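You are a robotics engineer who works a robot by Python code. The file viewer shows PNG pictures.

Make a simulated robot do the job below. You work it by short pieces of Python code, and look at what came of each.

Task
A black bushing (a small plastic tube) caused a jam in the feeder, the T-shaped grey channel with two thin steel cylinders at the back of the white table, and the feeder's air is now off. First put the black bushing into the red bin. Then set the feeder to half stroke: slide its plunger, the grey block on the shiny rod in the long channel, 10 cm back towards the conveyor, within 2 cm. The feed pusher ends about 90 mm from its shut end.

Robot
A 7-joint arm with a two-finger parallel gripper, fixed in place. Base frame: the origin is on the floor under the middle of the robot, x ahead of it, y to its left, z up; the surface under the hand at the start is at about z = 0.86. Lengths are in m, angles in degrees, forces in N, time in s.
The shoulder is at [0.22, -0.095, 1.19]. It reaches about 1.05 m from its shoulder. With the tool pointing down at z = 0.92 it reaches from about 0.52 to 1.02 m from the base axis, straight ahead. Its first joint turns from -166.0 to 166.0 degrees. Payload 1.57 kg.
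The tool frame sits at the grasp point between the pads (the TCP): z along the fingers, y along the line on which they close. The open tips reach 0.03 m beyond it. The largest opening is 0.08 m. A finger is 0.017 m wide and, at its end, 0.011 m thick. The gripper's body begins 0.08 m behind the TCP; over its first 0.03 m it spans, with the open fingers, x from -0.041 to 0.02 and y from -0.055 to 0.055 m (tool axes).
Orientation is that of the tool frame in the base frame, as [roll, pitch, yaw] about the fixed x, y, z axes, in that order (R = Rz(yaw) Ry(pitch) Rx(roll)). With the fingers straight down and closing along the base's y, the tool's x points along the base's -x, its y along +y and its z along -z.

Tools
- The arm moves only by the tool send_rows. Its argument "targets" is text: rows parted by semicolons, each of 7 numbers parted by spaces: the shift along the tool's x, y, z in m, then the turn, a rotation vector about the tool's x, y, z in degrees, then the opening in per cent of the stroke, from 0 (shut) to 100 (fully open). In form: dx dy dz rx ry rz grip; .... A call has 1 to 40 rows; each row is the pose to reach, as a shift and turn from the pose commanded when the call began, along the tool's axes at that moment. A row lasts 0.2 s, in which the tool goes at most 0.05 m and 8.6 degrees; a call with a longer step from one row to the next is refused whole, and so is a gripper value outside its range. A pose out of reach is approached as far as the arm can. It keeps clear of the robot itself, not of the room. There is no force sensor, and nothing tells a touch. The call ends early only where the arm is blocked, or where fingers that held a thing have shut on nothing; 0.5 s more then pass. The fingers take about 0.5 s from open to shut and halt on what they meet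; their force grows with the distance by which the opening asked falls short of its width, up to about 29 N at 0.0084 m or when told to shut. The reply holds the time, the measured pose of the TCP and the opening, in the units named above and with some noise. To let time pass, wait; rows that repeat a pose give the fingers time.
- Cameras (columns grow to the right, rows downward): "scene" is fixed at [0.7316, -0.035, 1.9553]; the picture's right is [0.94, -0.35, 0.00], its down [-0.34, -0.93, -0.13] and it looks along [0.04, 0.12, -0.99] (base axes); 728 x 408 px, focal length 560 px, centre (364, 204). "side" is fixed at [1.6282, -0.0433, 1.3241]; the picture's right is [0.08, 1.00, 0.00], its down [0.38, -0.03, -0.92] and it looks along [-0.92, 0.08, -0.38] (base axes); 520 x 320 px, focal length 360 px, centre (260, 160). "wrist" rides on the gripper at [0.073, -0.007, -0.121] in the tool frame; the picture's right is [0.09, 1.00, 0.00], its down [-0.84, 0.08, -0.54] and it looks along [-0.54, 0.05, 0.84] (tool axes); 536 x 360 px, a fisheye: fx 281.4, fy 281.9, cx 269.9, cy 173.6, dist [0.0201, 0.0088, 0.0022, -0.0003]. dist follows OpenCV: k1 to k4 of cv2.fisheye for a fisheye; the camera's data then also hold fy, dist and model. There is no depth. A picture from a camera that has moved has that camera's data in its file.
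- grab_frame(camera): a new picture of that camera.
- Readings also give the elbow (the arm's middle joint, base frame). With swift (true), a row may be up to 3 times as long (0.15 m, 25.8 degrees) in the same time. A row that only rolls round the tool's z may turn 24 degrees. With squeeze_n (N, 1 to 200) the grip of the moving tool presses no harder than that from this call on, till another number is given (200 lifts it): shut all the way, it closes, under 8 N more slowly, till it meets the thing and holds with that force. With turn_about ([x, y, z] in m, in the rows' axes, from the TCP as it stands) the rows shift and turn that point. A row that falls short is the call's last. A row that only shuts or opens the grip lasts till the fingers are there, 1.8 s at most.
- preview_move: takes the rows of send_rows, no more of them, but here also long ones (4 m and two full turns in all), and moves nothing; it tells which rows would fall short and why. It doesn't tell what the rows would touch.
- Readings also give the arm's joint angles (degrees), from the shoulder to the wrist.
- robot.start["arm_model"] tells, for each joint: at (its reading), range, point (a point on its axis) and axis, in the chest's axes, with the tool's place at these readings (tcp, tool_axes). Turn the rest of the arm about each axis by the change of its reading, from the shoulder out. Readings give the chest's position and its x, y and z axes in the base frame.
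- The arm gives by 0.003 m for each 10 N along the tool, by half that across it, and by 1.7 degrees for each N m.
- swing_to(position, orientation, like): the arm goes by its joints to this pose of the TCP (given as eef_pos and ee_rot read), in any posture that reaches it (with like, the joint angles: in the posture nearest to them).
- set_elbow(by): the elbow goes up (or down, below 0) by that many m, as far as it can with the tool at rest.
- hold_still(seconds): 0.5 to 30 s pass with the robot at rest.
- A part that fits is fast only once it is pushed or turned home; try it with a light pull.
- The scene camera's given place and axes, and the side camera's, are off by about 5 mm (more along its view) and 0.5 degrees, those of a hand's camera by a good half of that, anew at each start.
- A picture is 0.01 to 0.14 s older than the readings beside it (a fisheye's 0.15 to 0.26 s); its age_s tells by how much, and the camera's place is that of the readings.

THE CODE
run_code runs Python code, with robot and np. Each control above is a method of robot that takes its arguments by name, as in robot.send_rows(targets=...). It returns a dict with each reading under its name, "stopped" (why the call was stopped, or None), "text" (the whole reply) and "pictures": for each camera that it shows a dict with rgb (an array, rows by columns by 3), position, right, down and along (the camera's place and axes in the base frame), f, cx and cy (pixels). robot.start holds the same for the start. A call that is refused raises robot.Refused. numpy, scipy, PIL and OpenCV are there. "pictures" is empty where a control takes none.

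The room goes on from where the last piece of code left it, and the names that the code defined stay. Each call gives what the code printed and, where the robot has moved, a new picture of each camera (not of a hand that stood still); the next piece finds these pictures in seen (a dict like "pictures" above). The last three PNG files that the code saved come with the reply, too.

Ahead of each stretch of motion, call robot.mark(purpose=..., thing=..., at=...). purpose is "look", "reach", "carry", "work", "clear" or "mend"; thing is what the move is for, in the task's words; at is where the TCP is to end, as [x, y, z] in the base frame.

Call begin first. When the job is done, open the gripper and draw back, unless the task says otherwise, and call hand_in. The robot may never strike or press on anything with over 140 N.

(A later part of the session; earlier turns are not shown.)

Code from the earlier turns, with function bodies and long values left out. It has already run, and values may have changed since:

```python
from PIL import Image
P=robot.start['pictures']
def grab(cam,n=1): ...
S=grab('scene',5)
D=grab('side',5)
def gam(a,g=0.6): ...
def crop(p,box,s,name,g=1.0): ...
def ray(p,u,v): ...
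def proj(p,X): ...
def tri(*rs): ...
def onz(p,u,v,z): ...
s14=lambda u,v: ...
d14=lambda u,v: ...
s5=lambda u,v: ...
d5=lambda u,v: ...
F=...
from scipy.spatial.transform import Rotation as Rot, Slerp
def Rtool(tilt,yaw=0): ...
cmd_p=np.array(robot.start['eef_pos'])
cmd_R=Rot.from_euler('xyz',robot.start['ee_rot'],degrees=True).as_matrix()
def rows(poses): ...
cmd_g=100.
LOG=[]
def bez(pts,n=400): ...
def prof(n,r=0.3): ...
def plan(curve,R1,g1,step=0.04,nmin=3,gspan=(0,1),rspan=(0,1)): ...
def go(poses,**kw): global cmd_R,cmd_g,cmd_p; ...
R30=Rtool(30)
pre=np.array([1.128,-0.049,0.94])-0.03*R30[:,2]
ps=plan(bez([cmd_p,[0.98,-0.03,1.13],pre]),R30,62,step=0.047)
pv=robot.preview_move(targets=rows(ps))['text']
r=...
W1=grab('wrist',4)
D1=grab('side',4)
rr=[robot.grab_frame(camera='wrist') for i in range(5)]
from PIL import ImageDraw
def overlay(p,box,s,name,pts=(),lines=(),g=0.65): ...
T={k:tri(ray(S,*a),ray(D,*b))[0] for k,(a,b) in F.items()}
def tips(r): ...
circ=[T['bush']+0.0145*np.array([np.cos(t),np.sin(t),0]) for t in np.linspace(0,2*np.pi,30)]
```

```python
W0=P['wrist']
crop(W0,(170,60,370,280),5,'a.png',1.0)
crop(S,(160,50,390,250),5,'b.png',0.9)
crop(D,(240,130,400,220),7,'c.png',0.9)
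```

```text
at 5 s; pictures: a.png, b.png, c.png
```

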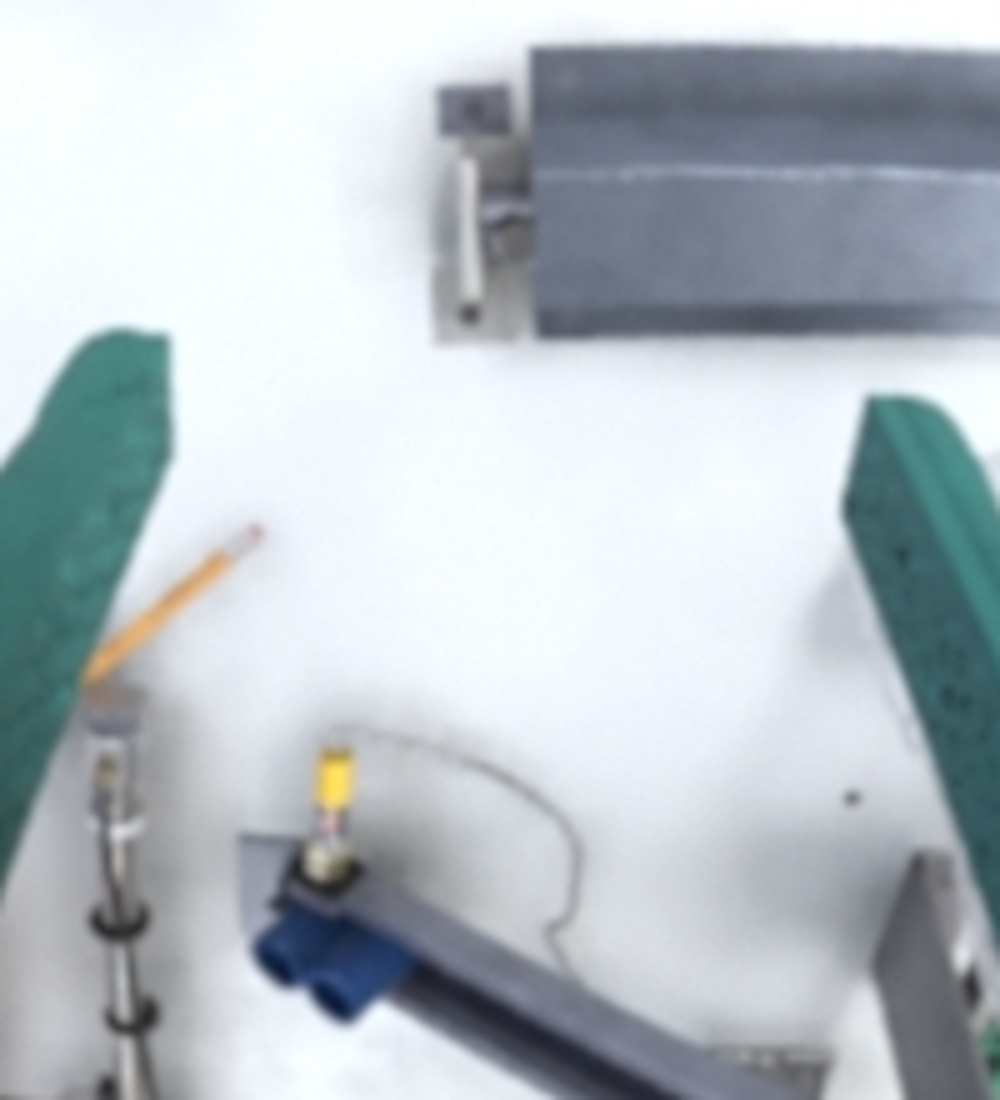

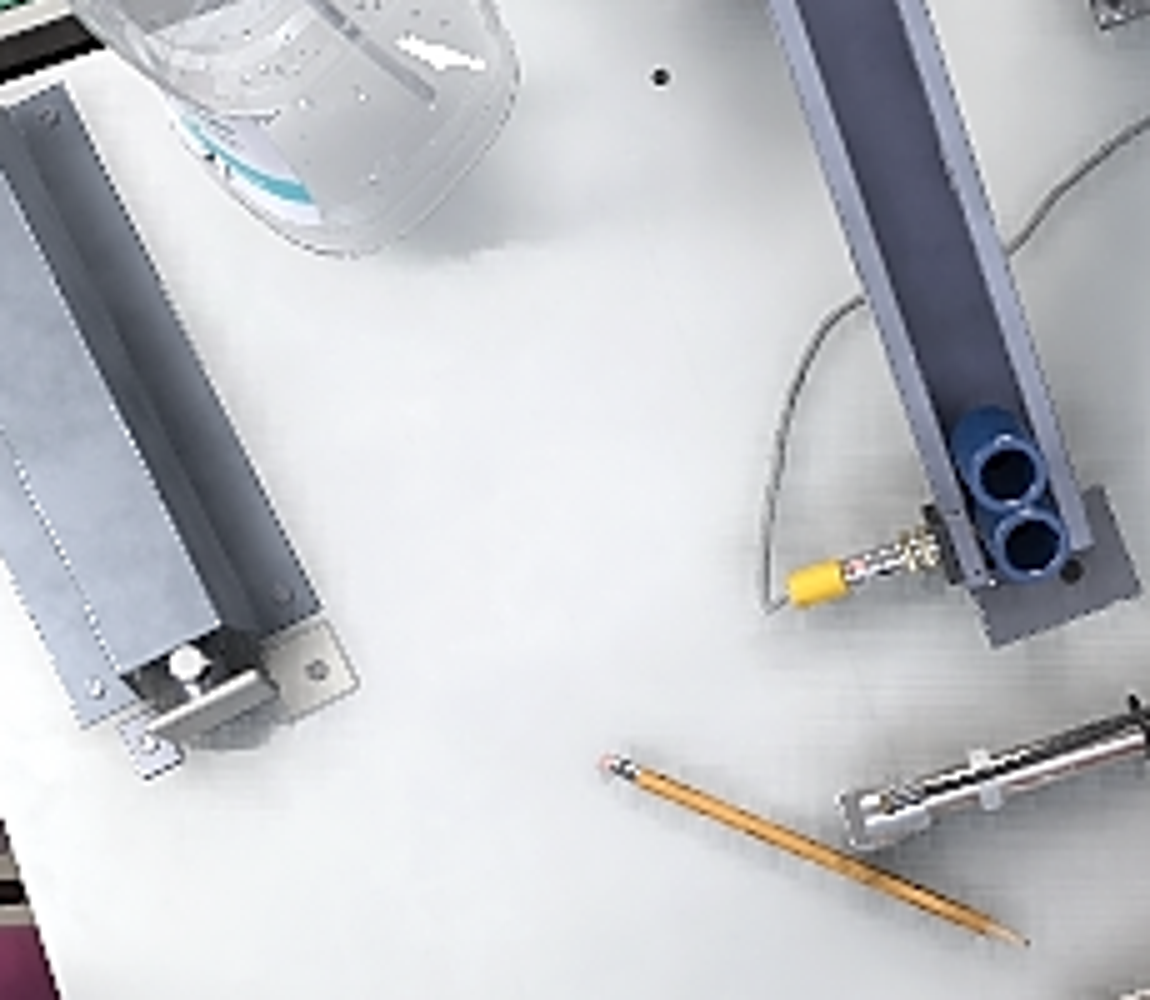

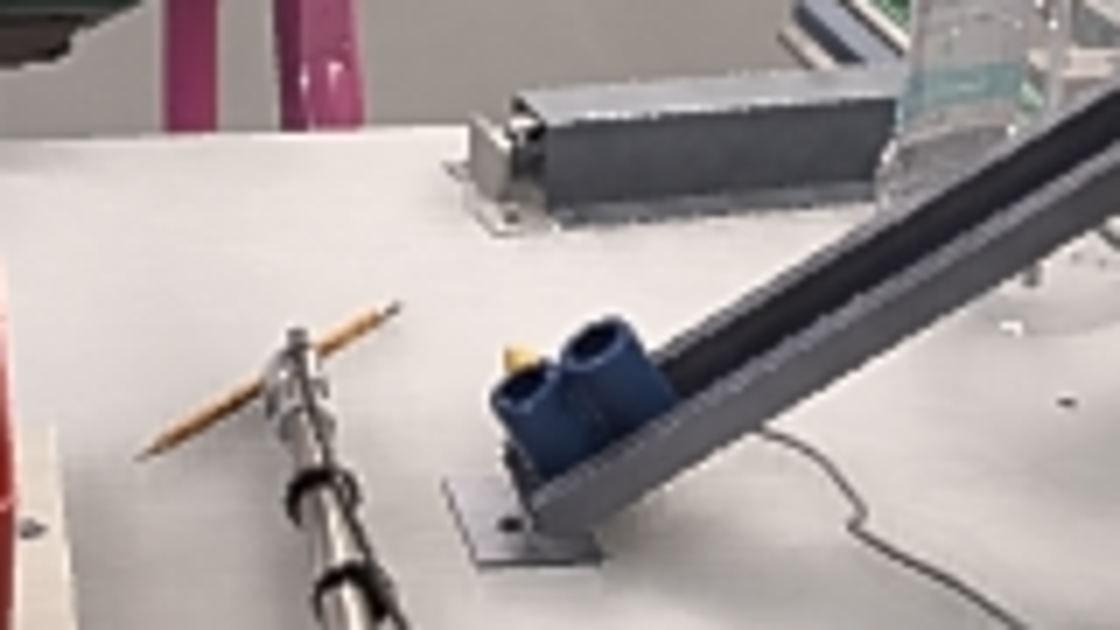

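```python
from scipy.optimize import least_squares
def pose(r): return np.array(r['eef_pos']),Rot.from_euler('xyz',r['ee_rot'],degrees=True).as_matrix()
r1=LOG[0]
cams={'S':(S,'scene',None),'D':(D,'side',None),'W0':(W0,'wrist',0),'W1':(W1,'wrist',1)}
obs={k:{'S':a,'D':b} for k,(a,b) in F.items() if not k.startswith('bin')}
wa=lambda u,v:(190+u/6,20+v/6); wc=lambda u,v:(370+u/6,20+v/6)
for k,uv in {'screw_in':wa(333,286),'screw_out':wa(331,550),'bush':wa(493,541),'plunger':wa(757,449),'screwT':wc(633,515),'screw_in2':wc(924,600),'screw_out2':wc(723,753)}.items(): obs[k]['W1']=uv
w0=lambda u,v:(170+u/5,60+v/5); sb=lambda u,v:(160+u/5,50+v/5); dc=lambda u,v:(240+u/7,130+v/7)
obs['dot']={'W0':w0(852,798),'S':sb(660,77),'D':dc(1067,402)}
obs['pencil']={'W0':w0(226,556),'S':sb(638,777),'D':dc(381,315)}
obs['pentip']={'S':sb(1029,943),'D':dc(137,460)}
obs['brscrew']={'W0':w0(470,313),'S':sb(317,670),'D':dc(511,217)}
obs['brscrew2']={'W0':w0(473,110),'S':sb(148,745)}
obs['footc']={'W0':w0(241,836),'S':sb(996,647),'D':dc(443,479)}
obs['footscrew']={'S':sb(1071,572),'D':dc(511,524)}
obs['yellow']={'W0':w0(335,779),'S':sb(817,584)}
obs['blue1']={'S':sb(1007,471),'D':dc(594,343)}
obs['cover']={'W0':w0(530,176),'S':sb(121,673),'D':dc(515,93)}
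# fingertip end centres (rounded ends: centre 8.5 mm behind the tip)
def tipc(r,sg,z=0.03):
    p,R=pose(r); return p+R@np.array([0,sg*(r['width']/2+0.0055),z])
known=[('D',tipc(r1,-1),(190+24.5,230+30.8),0.7),('D',tipc(r1,1),(190+61.7,230+29.1),0.7),
       ('D',tipc(robot.start,-1),(280+17.8,65.2),0.7),('D',tipc(robot.start,1),(280+45.0,65.0),0.7),
       ('S',tipc(robot.start,-1,0.0215),(752/7,80+862/7),1.5)]
def adj(p,e):
    q=dict(p); M=np.stack([p['right'],p['down'],p['along']],1)
    q['position']=p['position']+M@e[:3]; M2=M@Rot.from_rotvec(e[3:6]).as_matrix()
    q['right'],q['down'],q['along']=M2.T; return q
def BA(verbose=True):
    names=list(obs); nw=sum(1 for c in cams.values() if c[1]=='wrist')
    X0=np.array([tri(*[ray(cams[c][0],*uv) for c,uv in obs[k].items()])[0] for k in names])
    sig=np.r_[[.004,.004,.007],[np.radians(.4)]*3,[.004,.004,.007],[np.radians(.4)]*3,[.002,.002,.003],[np.radians(.25)]*3,np.tile(np.r_[[.0007]*3,[np.radians(.12)]*3],nw)]
    nc=len(sig)
    def getc(x):
        e=x[:nc]*sig; C={}
        for k,(p,t,i) in cams.items():
            C[k]=adj(p,e[0:6] if t=='scene' else e[6:12] if t=='side' else e[12:18]+e[18+6*i:24+6*i])
        return C
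    def f(x):
        C=getc(x); X=dict(zip(names,X0+x[nc:].reshape(-1,3)*.001)); res=list(x[:nc])
        for k in names:
            for c,uv in obs[k].items(): res+=list((proj(C[c],X[k])[0]-uv)/(0.6 if c[0]=='W' else 0.35))
        for c,Xk,uv,s in known: res+=list((proj(C[c],Xk)[0]-uv)/s)
        for k in ('screw_out','screwT','screw_in2','screw_out2'): res.append((X[k][2]-X['screw_in'][2])/.0005)
        return np.array(res)
    so=least_squares(f,np.zeros(nc+3*len(names)),loss='soft_l1',f_scale=2)
    cov=np.linalg.inv(so.jac.T@so.jac); sd=np.sqrt(np.diag(cov))[nc:].reshape(-1,3)
    X=dict(zip(names,X0+so.x[nc:].reshape(-1,3)*.001))
    if verbose:
        print('cost',so.cost,len(so.fun)-len(so.x)); print(so.x[:nc].reshape(-1,6))
        for k,s in zip(names,sd): print(k,X[k],s.round(1))
    return getc(so.x),X,(so.x[:nc]*sig)
C,X,E=BA()
```

```text
cost 11.543883611621943 58
[[-0.2573  0.1487 -0.2831 -0.0419  0.2551 -0.4063]
 [ 0.2003 -0.3407 -0.0676  0.2282  0.1481  0.702 ]
 [ 0.1191 -1.6549  0.4046  0.5885 -1.0316 -0.4566]
 [-0.2481 -0.204  -0.2135  0.1738 -0.5443  0.0913]
 [ 0.2908 -0.2451  0.3084  0.098   0.0852 -0.3085]]
screw_in [ 1.1131 -0.0693  0.8908] [1.8 0.9 1.5]
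screw_out [ 1.1586 -0.0691  0.8906] [1.8 0.9 1.5]
bush [ 1.1356 -0.0492  0.9063] [1.8 0.9 1.5]
plunger [ 1.1358 -0.0179  0.8869] [1.8 0.9 1.5]
screwT [1.1126 0.1109 0.8908] [1.8 1.  1.5]
screw_in2 [1.1127 0.1762 0.8911] [1.8 1.  1.5]
screw_out2 [1.1582 0.1709 0.8908] [1.8 1.1 1.5]
platescrew [ 0.9617 -0.0182  0.8795] [1.9 1.  1.6]
platecorner [ 1.0387 -0.0054  0.8785] [1.9 0.9 1.6]
hole1 [ 0.9921 -0.0473  0.8793] [1.9 0.9 1.6]
dot [0.7409 0.4102 0.8614] [2.  1.4 1.8]
pencil [0.6386 0.1423 0.8653] [2.  1.2 1.8]
pentip [0.7599 0.0278 0.8632] [2.  1.  1.7]
brscrew [0.5334 0.2259 0.8646] [2.1 1.3 1.9]
brscrew2 [0.4618 0.2207 0.8648] [2.2 1.4 3.1]
footc [0.7878 0.1427 0.8636] [1.9 1.1 1.7]
footscrew [0.8263 0.1602 0.8652] [1.9 1.1 1.7]
yellow [0.7302 0.1867 0.8831] [2.  1.2 2.6]
blue1 [0.8113 0.1921 0.9307] [1.8 1.1 1.6]
cover [0.4706 0.2403 0.9053] [2.2 1.3 1.9]
at 5 s; pictures: none, as the robot has not moved
```

```python
gp=np.array([1.1385,-0.0502,0.8960])-0.03*R30[:,2]
robot.mark(purpose='reach',thing='black bushing',at=list(map(float,gp)))
r=go(plan(bez([cmd_p,gp]),R30,62,step=0.02,nmin=4))
W2=grab('wrist',4); D2=grab('side',4)
circ=[X['bush']+0.0145*np.array([np.cos(t),np.sin(t),0]) for t in np.linspace(0,2*np.pi,30)]
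overlay(adj(W2,E[12:18]),(190,50,360,200),6,'a.png',list(X.values()),tips(r)+[circ])
overlay(adj(D2,E[6:12]),(190,240,290,320),10,'b.png',list(X.values()),tips(r)+[circ])
```

```text
None time: 7.2
eef_pos: [1.1249, -0.0494, 0.923]
ee_rot: [-179.7, 29.8, -179.8]
width: 0.0504
joint angles: [-4.7, 75.4, -4.0, 42.0, -7.3, 38.1, -6.9]
elbow: [0.6518, -0.0619, 1.2624]
joints allow a turn about the tool's z of: [210.0, -180.0]
chest position: [0.2215, -0.0005, 1.1893]
chest axes: [[1.0, 0.0, -0.0013], [0.0, 1.0, 0.0004], [0.0013, -0.0004, 1.0]]
at 7 s; pictures: scene, wrist, side, a.png, b.png
```

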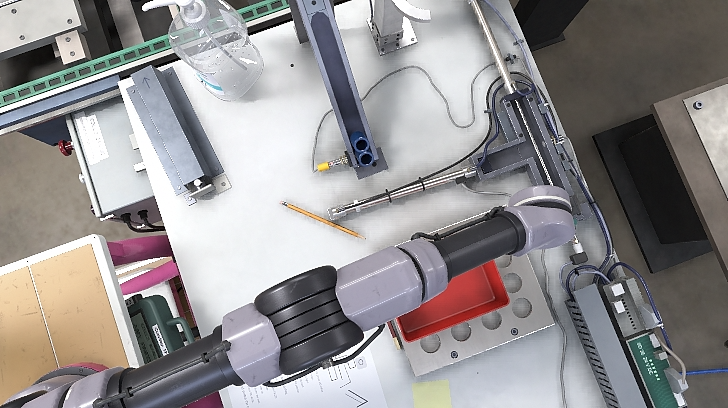

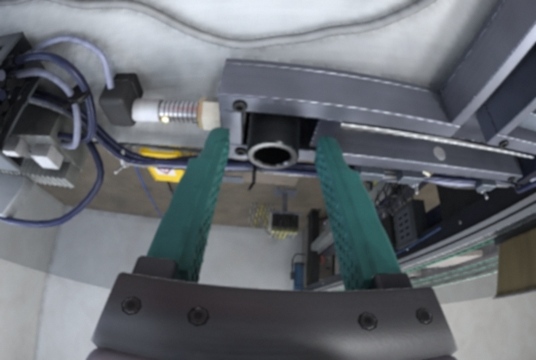

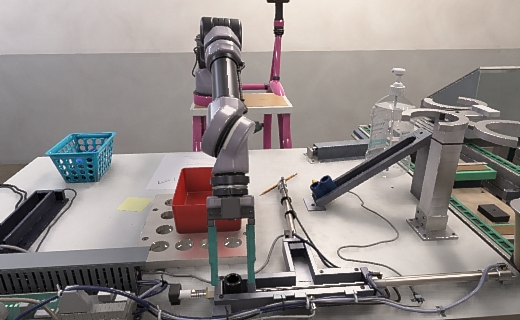

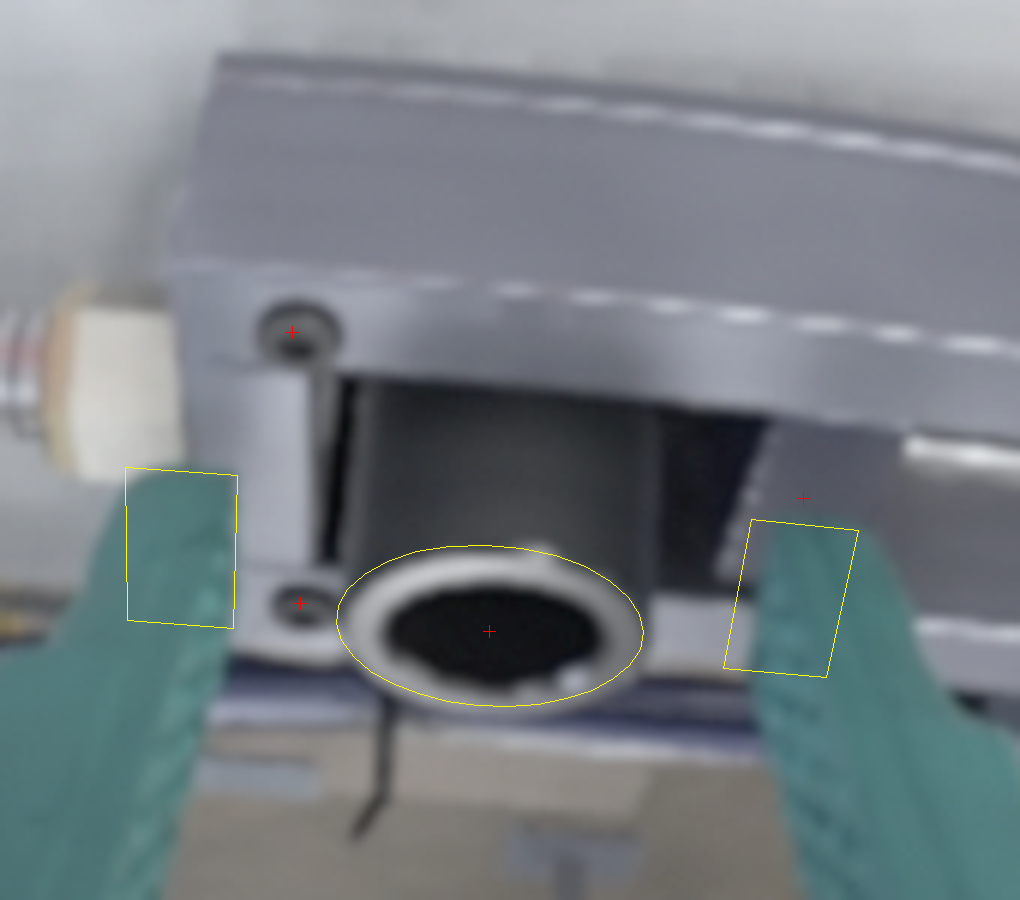

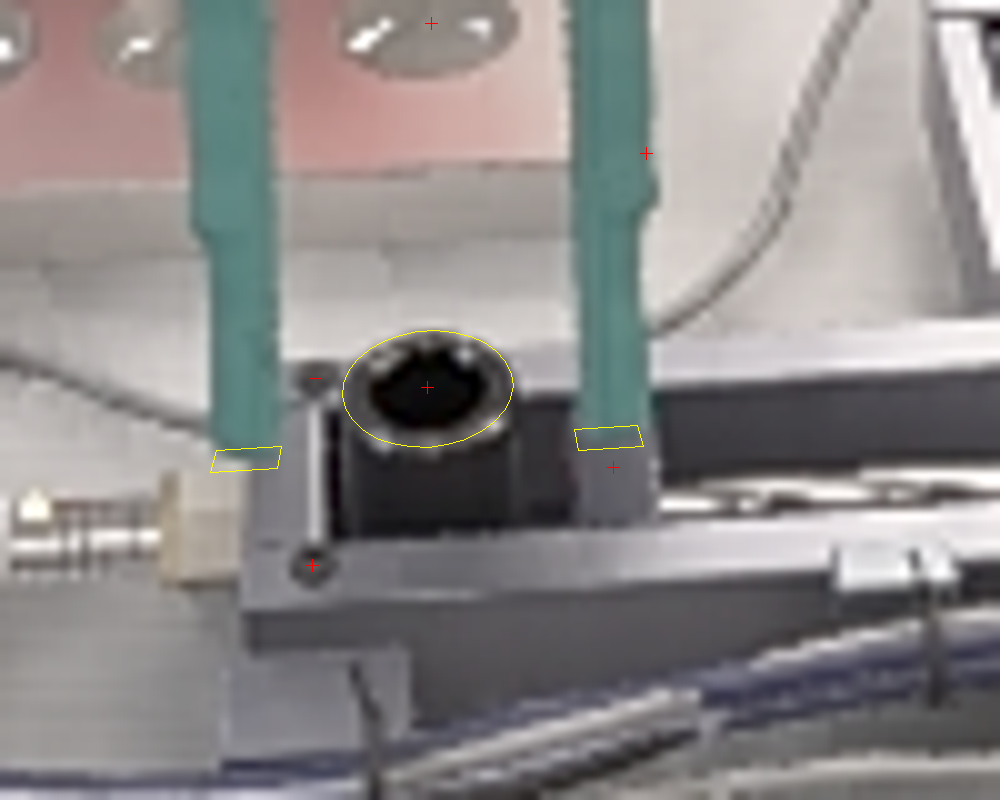

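```python
r2=r
r=go([(cmd_p,cmd_R,0)],squeeze_n=22)
W=grab('wrist',3); Dd=grab('side',3)
crop(W,(190,50,360,200),5,'a.png',0.65); crop(Dd,(190,240,290,320),8,'b.png',0.65)
```

```text
None time: 8.8
eef_pos: [1.1251, -0.0495, 0.9235]
ee_rot: [-179.8, 30.1, -179.7]
width: 0.0291
joint angles: [-4.7, 75.3, -4.0, 42.1, -7.2, 37.9, -6.9]
elbow: [0.6485, -0.0625, 1.2595]
joints allow a turn about the tool's z of: [210.0, -180.0]
chest position: [0.2215, -0.0005, 1.1894]
chest axes: [[1.0, 0.0, -0.0012], [0.0, 1.0, 0.0004], [0.0012, -0.0004, 1.0]]
at 9 s; pictures: scene, wrist, side, a.png, b.png
```

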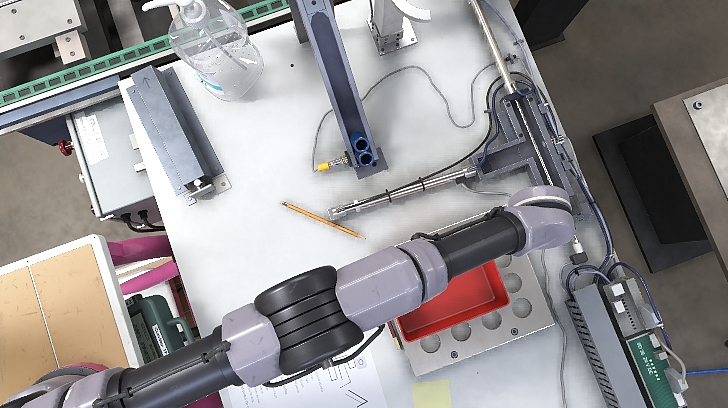

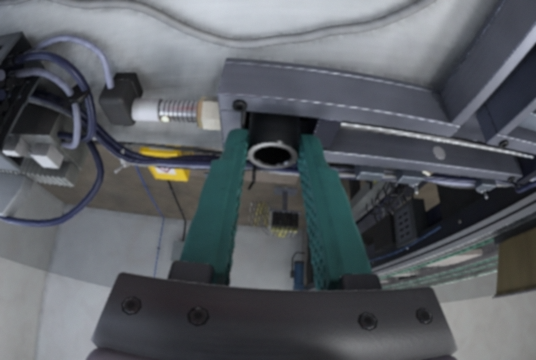

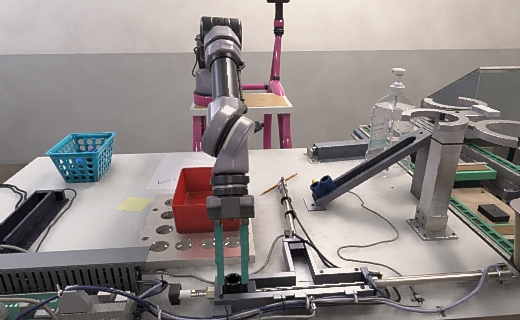

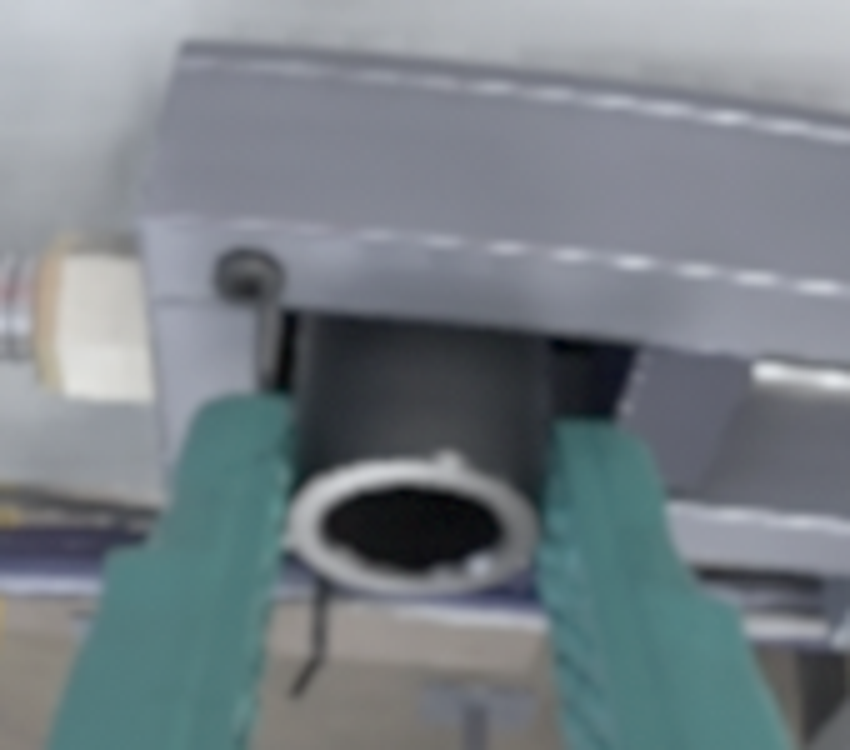

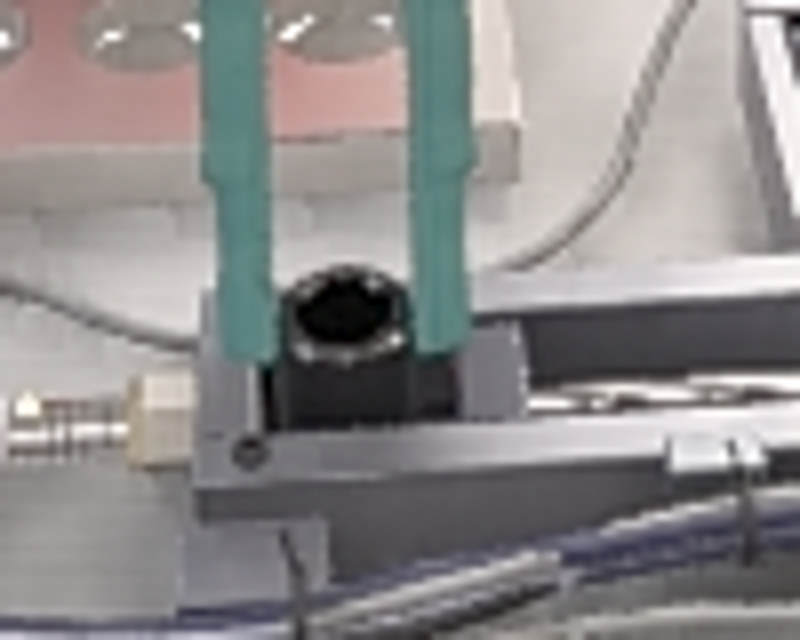

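```python
place=np.array([0.903,-0.10,0.917])-0.03*R30[:,2]
robot.mark(purpose='carry',thing='black bushing',at=list(map(float,place)))
r=go(plan(bez([cmd_p,cmd_p+[0,0,0.06]]),R30,0,step=0.018))
r3=r
W3=grab('wrist',3); D3=grab('side',3)
crop(W3,(190,20,360,190),6,'a.png',0.6); crop(D3,(190,220,290,320),10,'b.png',0.6)
```

```text
None time: 10.2
eef_pos: [1.124, -0.0495, 0.9842]
ee_rot: [-179.9, 29.9, -179.7]
width: 0.0291
joint angles: [-4.8, 70.3, -4.2, 43.6, -8.1, 42.1, -8.4]
elbow: [0.6403, -0.0629, 1.3002]
joints allow a turn about the tool's z of: [210.0, -180.0]
chest position: [0.2215, -0.0005, 1.1893]
chest axes: [[1.0, 0.0, -0.0013], [0.0, 1.0, 0.0004], [0.0013, -0.0004, 1.0]]
at 10 s; pictures: scene, wrist, side, a.png, b.png
```

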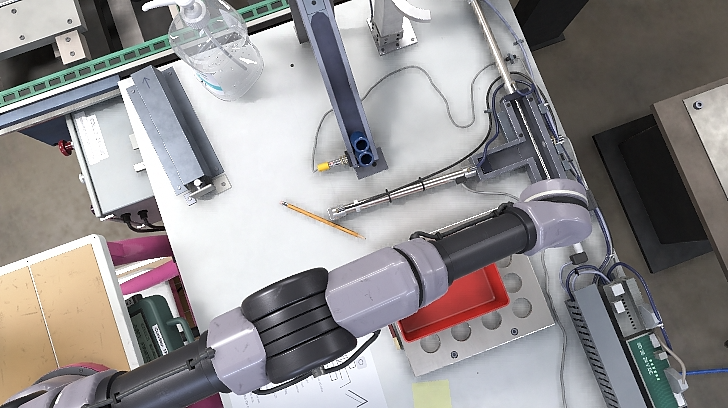

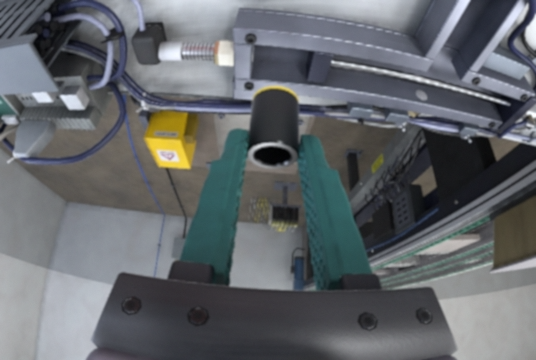

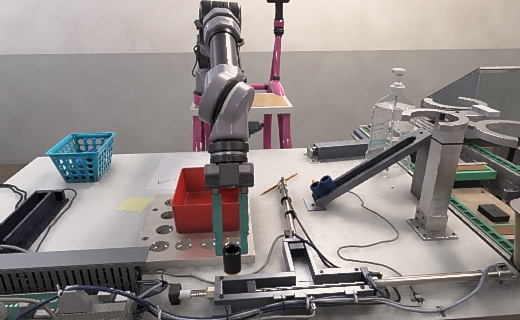

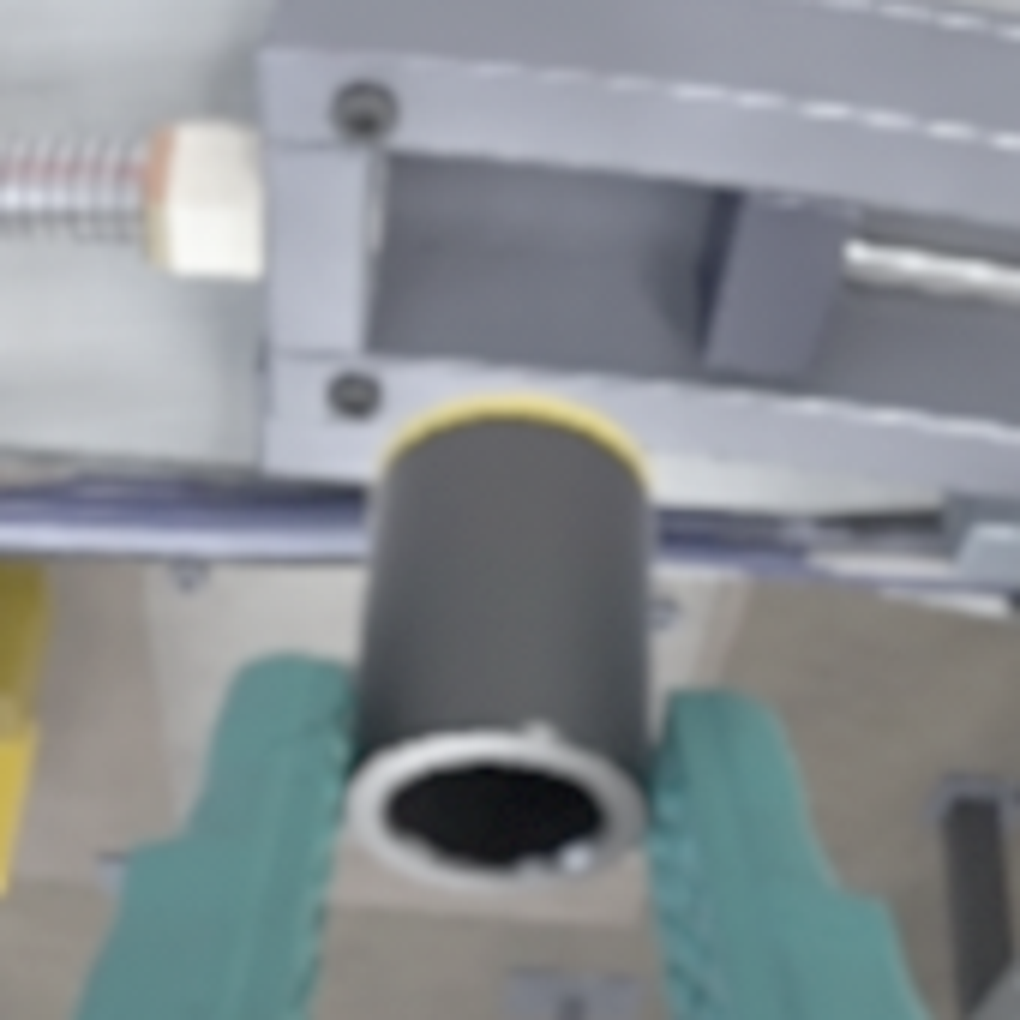

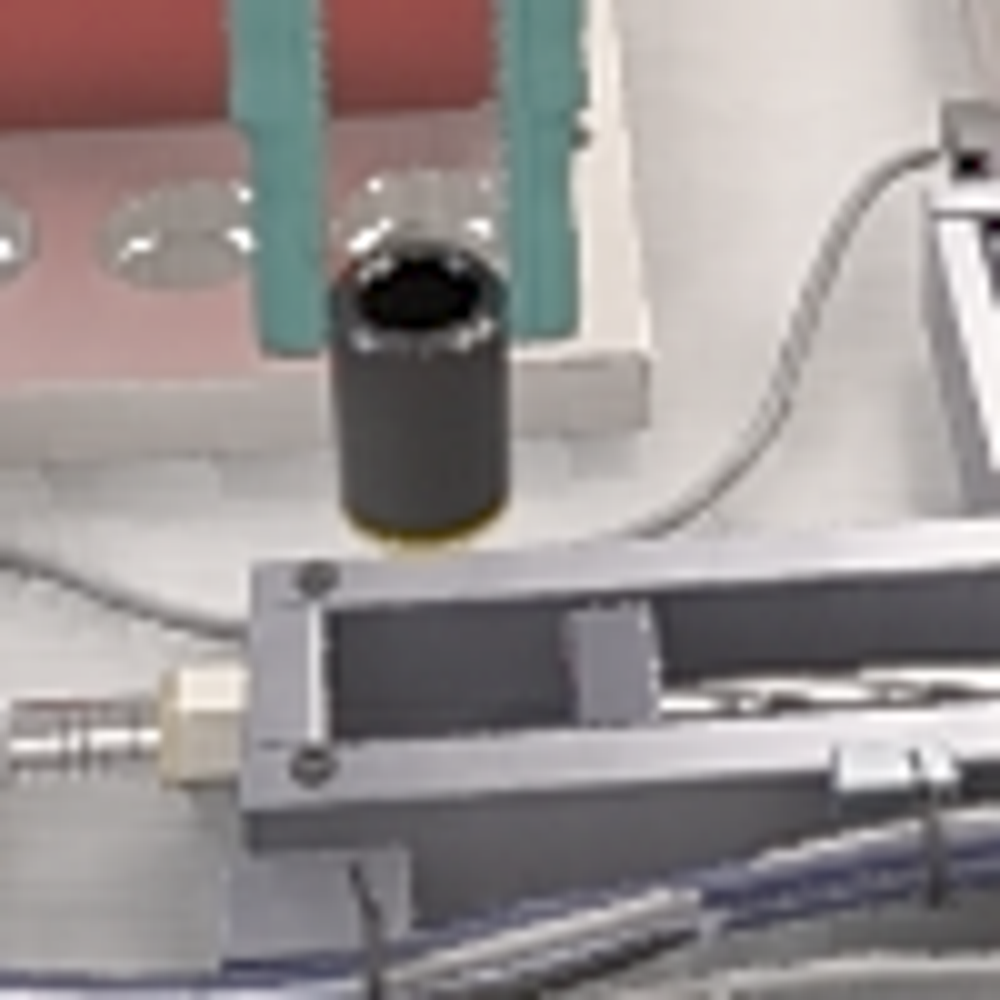

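```python
cams['W2']=(W2,'wrist',2); cams['W3']=(W3,'wrist',3)
w2=lambda u,v:(190+u/6,50+v/6)
obs['screw_in']['W2']=w2(299,333); obs['screw_out']['W2']=w2(305,605); obs['bush']['W2']=w2(493,634)
obs['screw_in']['W3']=wa(364,111); obs['screw_out']['W3']=wa(355,395); obs['plunger']['W3']=wa(775,285)
known+= [('D',tipc(r3,-1),(190+29.7,220+35.7),0.7),('D',tipc(r3,1),(190+54.3,220+34.2),0.7)]
C,X,E=BA(False)
for k in ('screw_in','screw_out','bush','plunger','screw_in2','screw_out2','platecorner','hole1'): print(k,X[k])
for k in F:
    if k.startswith('bin'): print(k,tri(ray(C['S'],*F[k][0]),ray(C['D'],*F[k][1]))[0])
top=tri(ray(C['W3'],*wa(495,812)),ray(C['D'],190+41.9,220+29.5)); print('top',top)
def onx(p,u,v,x):
    o,d=ray(p,u,v); return o+d*(x-o[0])/d[0]
print('bottom',onx(C['W3'],*wa(515,393),top[0][0]-0.0148),onx(C['D'],190+42.6,220+55.2,top[0][0]+0.0148))
zt=X['screw_in'][2]
print('walls',onz(C['W3'],*wa(550,168),zt),onz(C['W3'],*wa(550,368),zt),onz(C['W3'],*wa(365,250),zt))
print('walls side',onz(C['D'],190+45,220+60.0,zt),onz(C['D'],190+45,220+73.5,zt))
print('plunger faces',onz(C['W3'],*wa(724,280),X['plunger'][2]),onz(C['W3'],*wa(830,290),X['plunger'][2]))
print('back plate',onz(C['S'],*s5(385,186),zt))
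overlay(C['D'],(150,150,280,280),7,'a.png',[[0.956,-0.03,0.879],[0.954,-0.17,0.879]])
overlay(C['S'],(360,200,540,370),5,'b.png',[[0.9,-0.1,0.882]])
```

```text
screw_in [ 1.1131 -0.0695  0.8909]
screw_out [ 1.1587 -0.0693  0.8908]
bush [ 1.1356 -0.0495  0.9065]
plunger [ 1.1358 -0.0182  0.887 ]
screw_in2 [1.1127 0.1759 0.8912]
screw_out2 [1.1582 0.1706 0.891 ]
platecorner [ 1.0387 -0.0057  0.8786]
hole1 [ 0.9921 -0.0476  0.8794]
bin_far_left [ 0.9599 -0.0269  0.952 ]
bin_far_right [ 0.9569 -0.1725  0.9531]
bin_near_left [ 0.7617 -0.0263  0.9544]
bin_near_r [ 0.7596 -0.1746  0.9537]
top (array([ 1.1363, -0.049 ,  0.9668]), [np.float64(0.00010211060355638992), np.float64(0.00010211060355640891)])
bottom [ 1.1215 -0.0504  0.9258] [ 1.1511 -0.0493  0.9269]
walls [ 1.1188 -0.048   0.8909] [ 1.1508 -0.0445  0.8909] [ 1.1338 -0.0687  0.8909]
walls side [ 1.121  -0.0459  0.8909] [ 1.1539 -0.0465  0.8909]
plunger faces [ 1.136  -0.0246  0.887 ] [ 1.1352 -0.0112  0.887 ]
back plate [1.1342 0.1843 0.8909]
at 10 s; pictures: a.png, b.png
```

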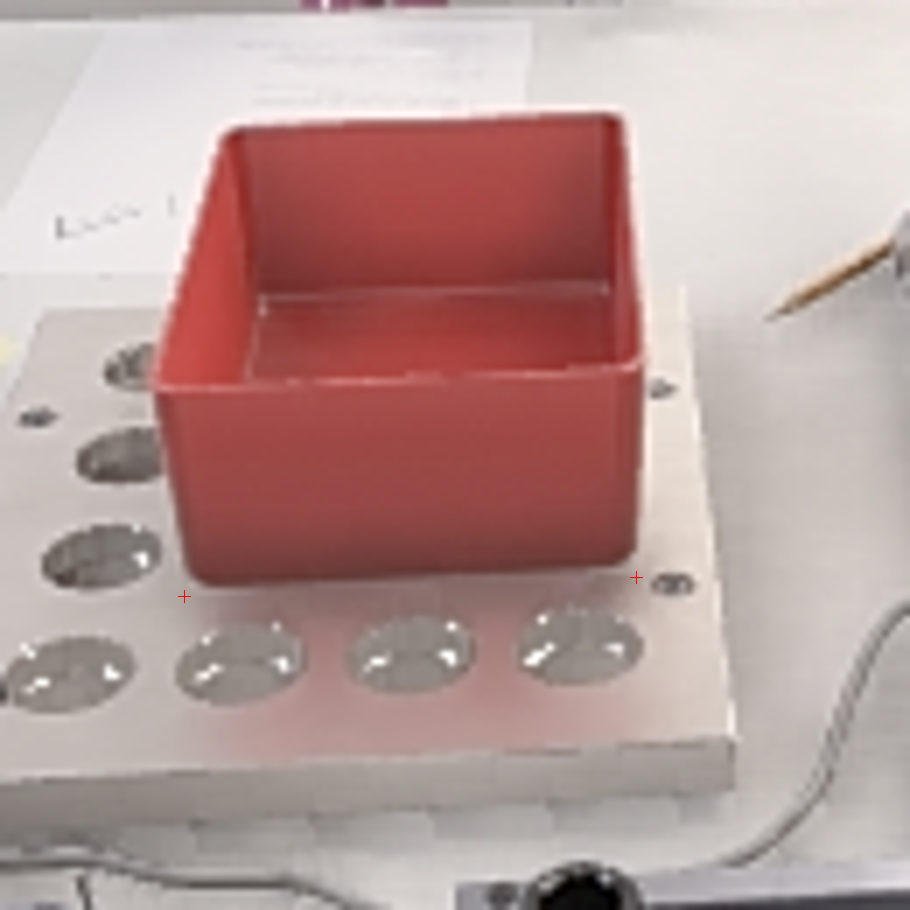

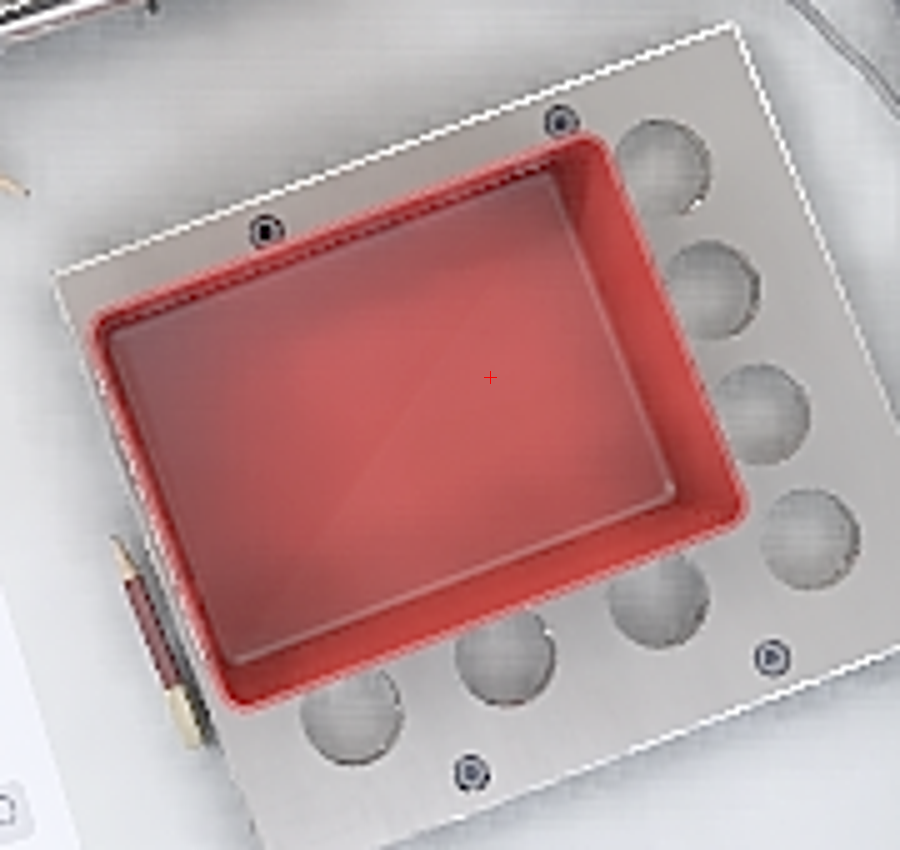

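```python
f1=tri(ray(C['S'],408,332.2),ray(C['D'],187.4,192.6)); f2=tri(ray(C['S'],382.6,267.4),ray(C['D'],237.1,191)); print(f1,f2)
zf=(f1[0][2]+f2[0][2])/2
off=-0.03*R30[:,2]
place=np.array([0.900,-0.095,zf+0.0297+0.0005])+off
cv=bez([cmd_p,cmd_p+[-0.03,-0.005,0.085],np.array([0.90,-0.095,1.09])+off,np.array([0.895,-0.095,1.05])+off,place])
tp=cv-off; m=(tp[:,0]>0.935)&(tp[:,0]<0.985); print('min bottom over rim',tp[m,2].min()-0.03)
ps=plan(cv,R30,0,step=0.036)
pv=robot.preview_move(targets=rows(ps))['text']; print(len(ps),pv)
if pv.startswith('every') and 0.879<zf<0.888 and tp[m,2].min()-0.03>0.975:
    r=go(ps)
    W=grab('wrist',3); crop(W,(130,20,410,220),4,'a.png',0.7)
```

```text
(array([ 0.7727, -0.1644,  0.8886]), [np.float64(0.0006720790033029959), np.float64(0.0006720790033030727)]) (array([ 0.7703, -0.0347,  0.8859]), [np.float64(0.0012823616911732602), np.float64(0.0012823616911732515)])
min bottom over rim 1.0124305000406095
15 every row is in reach
None time: 13.8
eef_pos: [0.8841, -0.0964, 0.9456]
ee_rot: [-179.9, 29.9, -179.7]
width: 0.0291
joint angles: [-0.2, 45.5, -0.2, 107.3, 2.1, -3.3, -0.6]
elbow: [0.5555, -0.0965, 1.4674]
joints allow a turn about the tool's z of: [260.0, -340.0]
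chest position: [0.2213, -0.0007, 1.1894]
chest axes: [[1.0, 0.0, -0.0011], [0.0, 1.0, 0.0005], [0.0011, -0.0005, 1.0]]
at 14 s; pictures: scene, wrist, side, a.png
```

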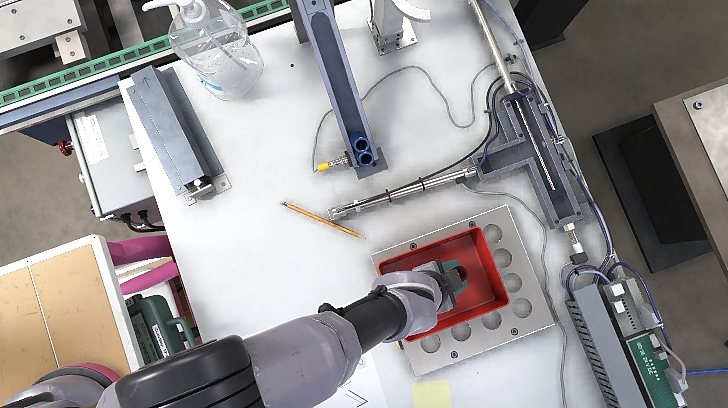

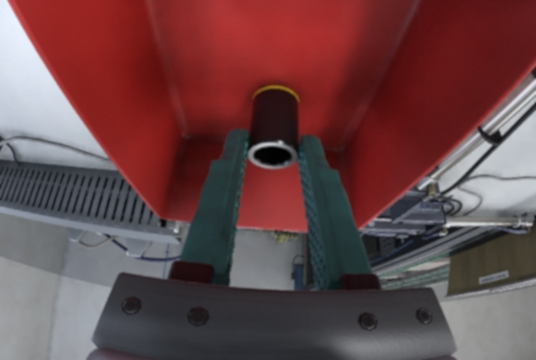

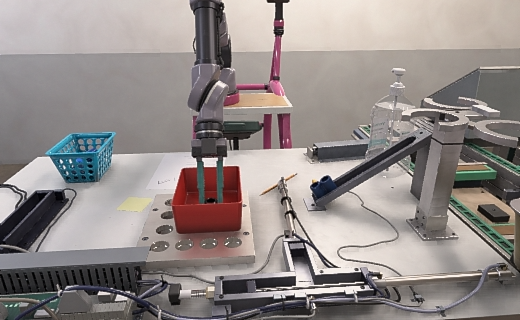

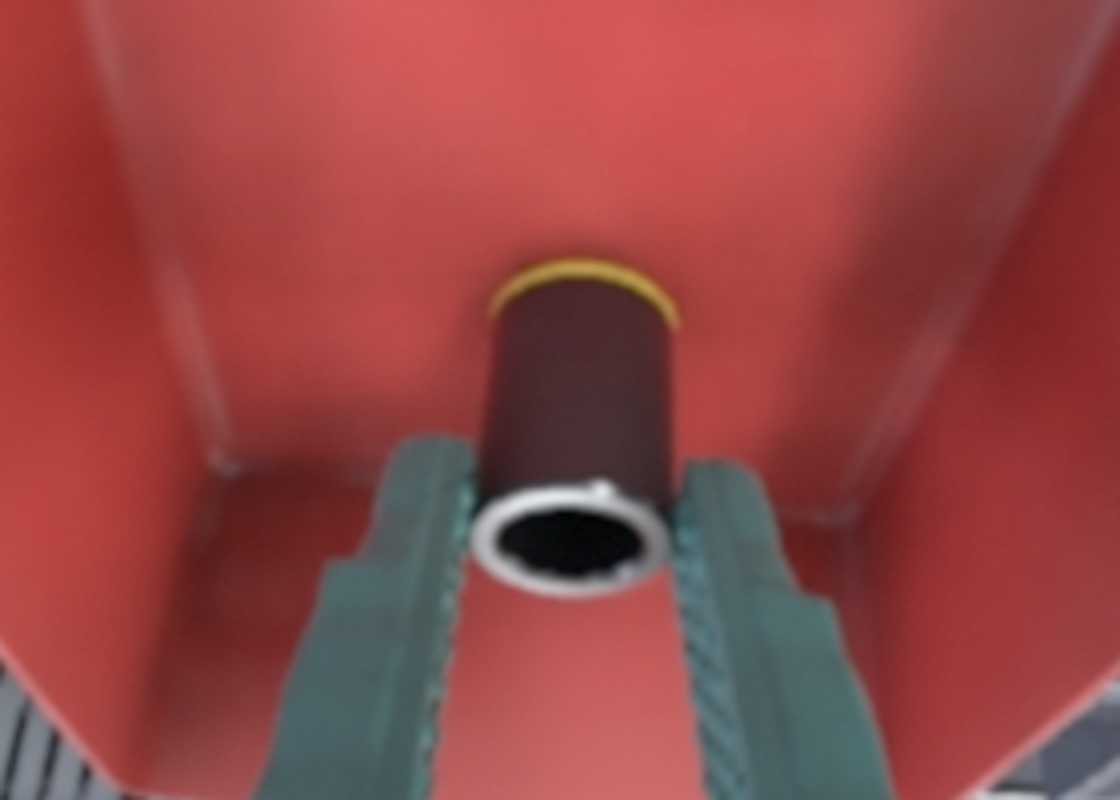

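```python
Wc=adj(W,E[12:18])
print(tri(ray(Wc,186.5,135.75),ray(C['S'],494.4,298.4)),tri(ray(Wc,339.5,149.25),ray(C['S'],470,235)))
print(cmd_p, r['eef_pos'])
S4=grab('scene',4); D4=grab('side',4)
crop(S4,(490,80,600,240),7,'a.png',0.6)
```

```text
(array([ 0.9484, -0.1631,  0.8849]), [np.float64(0.00039665227194227235), np.float64(0.0003966522719421801)]) (array([ 0.9491, -0.036 ,  0.8847]), [np.float64(4.263557514690683e-05), np.float64(4.263557514694859e-05)])
[ 0.885  -0.095   0.9435] [0.8841, -0.0964, 0.9456]
at 14 s; pictures: a.png
```

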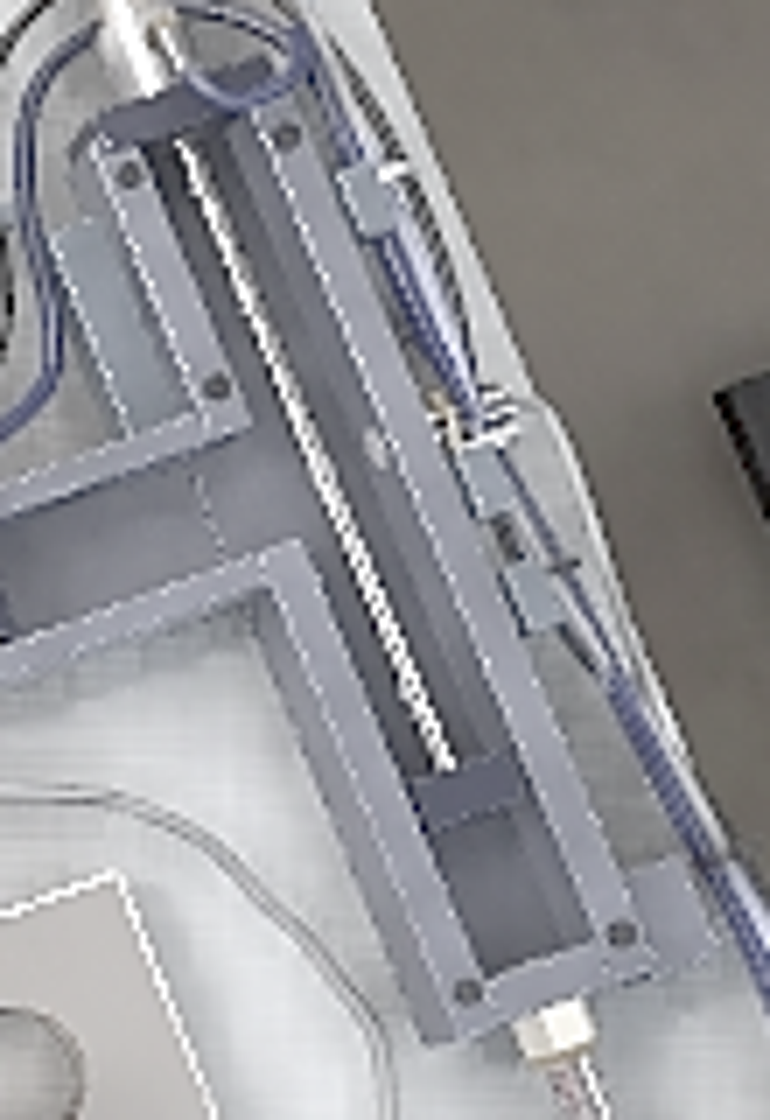

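```python
pl=cmd_p+[0,0,-0.003]
r=go([(pl,R30,0)])
robot.mark(purpose='clear',thing='black bushing',at=list(map(float,pl+[0,0,0.045])))
r=go([(pl,R30,58),(pl+[0,0,0.015],R30,58),(pl+[0,0,0.045],R30,58)])
if r['stopped'] is None and r['width']>0.04:
    pre2=np.array([1.1375,-0.046,0.908])+off
    cv=bez([cmd_p,cmd_p+[0.0,0,0.06],np.array([1.12,-0.046,1.02])+off,pre2])
    tp=cv-off; m=(tp[:,0]>0.94)&(tp[:,0]<0.985); print('tip over rim',tp[m,2].min())
    ps=plan(cv,R30,0,step=0.04)
    ps=[(p,R,58 if i<2 else 0) for i,(p,R,g) in enumerate(ps)]
    pv=robot.preview_move(targets=rows(ps))['text']; print(len(ps),pv)
    if pv.startswith('every') and tp[m,2].min()>0.98:
        robot.mark(purpose='reach',thing='plunger',at=list(map(float,np.array([1.1395,-0.045,0.878])+off)))
        r=go(ps)
        W5=grab('wrist',3); D5=grab('side',3)
        overlay(adj(W5,E[12:18]),(190,50,360,200),6,'a.png',list(X.values()),tips(r))
        overlay(adj(D5,E[6:12]),(190,240,290,320),10,'b.png',list(X.values()),tips(r))
```

```text
None time: 14.3
eef_pos: [0.8853, -0.0929, 0.9423]
ee_rot: [-179.7, 30.0, -179.8]
width: 0.0291
joint angles: [-0.3, 45.8, -0.2, 107.2, 2.3, -3.5, -0.5]
elbow: [0.5626, -0.0942, 1.4631]
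joints allow a turn about the tool's z of: [260.0, -340.0]
chest position: [0.2213, -0.0006, 1.1894]
chest axes: [[1.0, 0.0, -0.0011], [0.0, 1.0, 0.0005], [0.0011, -0.0005, 1.0]]
None time: 15.8
eef_pos: [0.885, -0.095, 0.9884]
ee_rot: [-179.8, 30.0, -179.8]
width: 0.046
joint angles: [-0.3, 40.8, -0.3, 107.6, 0.9, 1.9, -1.8]
elbow: [0.537, -0.0947, 1.4936]
joints allow a turn about the tool's z of: [250.0, -240.0]
chest position: [0.2213, -0.0006, 1.1894]
chest axes: [[1.0, 0.0, -0.0011], [0.0, 1.0, 0.0005], [0.0011, -0.0005, 1.0]]
tip over rim 0.9942577648562073
11 every row is in reach
None time: 18.3
eef_pos: [1.1222, -0.0465, 0.9361]
ee_rot: [-179.6, 30.1, -179.9]
width: 0.0
joint angles: [-5.2, 73.7, -4.6, 43.7, -6.9, 37.8, -6.7]
elbow: [0.6471, -0.0585, 1.2732]
joints allow a turn about the tool's z of: [210.0, -180.0]
chest position: [0.2215, -0.0005, 1.1893]
chest axes: [[1.0, 0.0001, -0.0012], [-0.0001, 1.0, 0.0004], [0.0012, -0.0004, 1.0]]
at 18 s; pictures: scene, wrist, side, a.png, b.png
```

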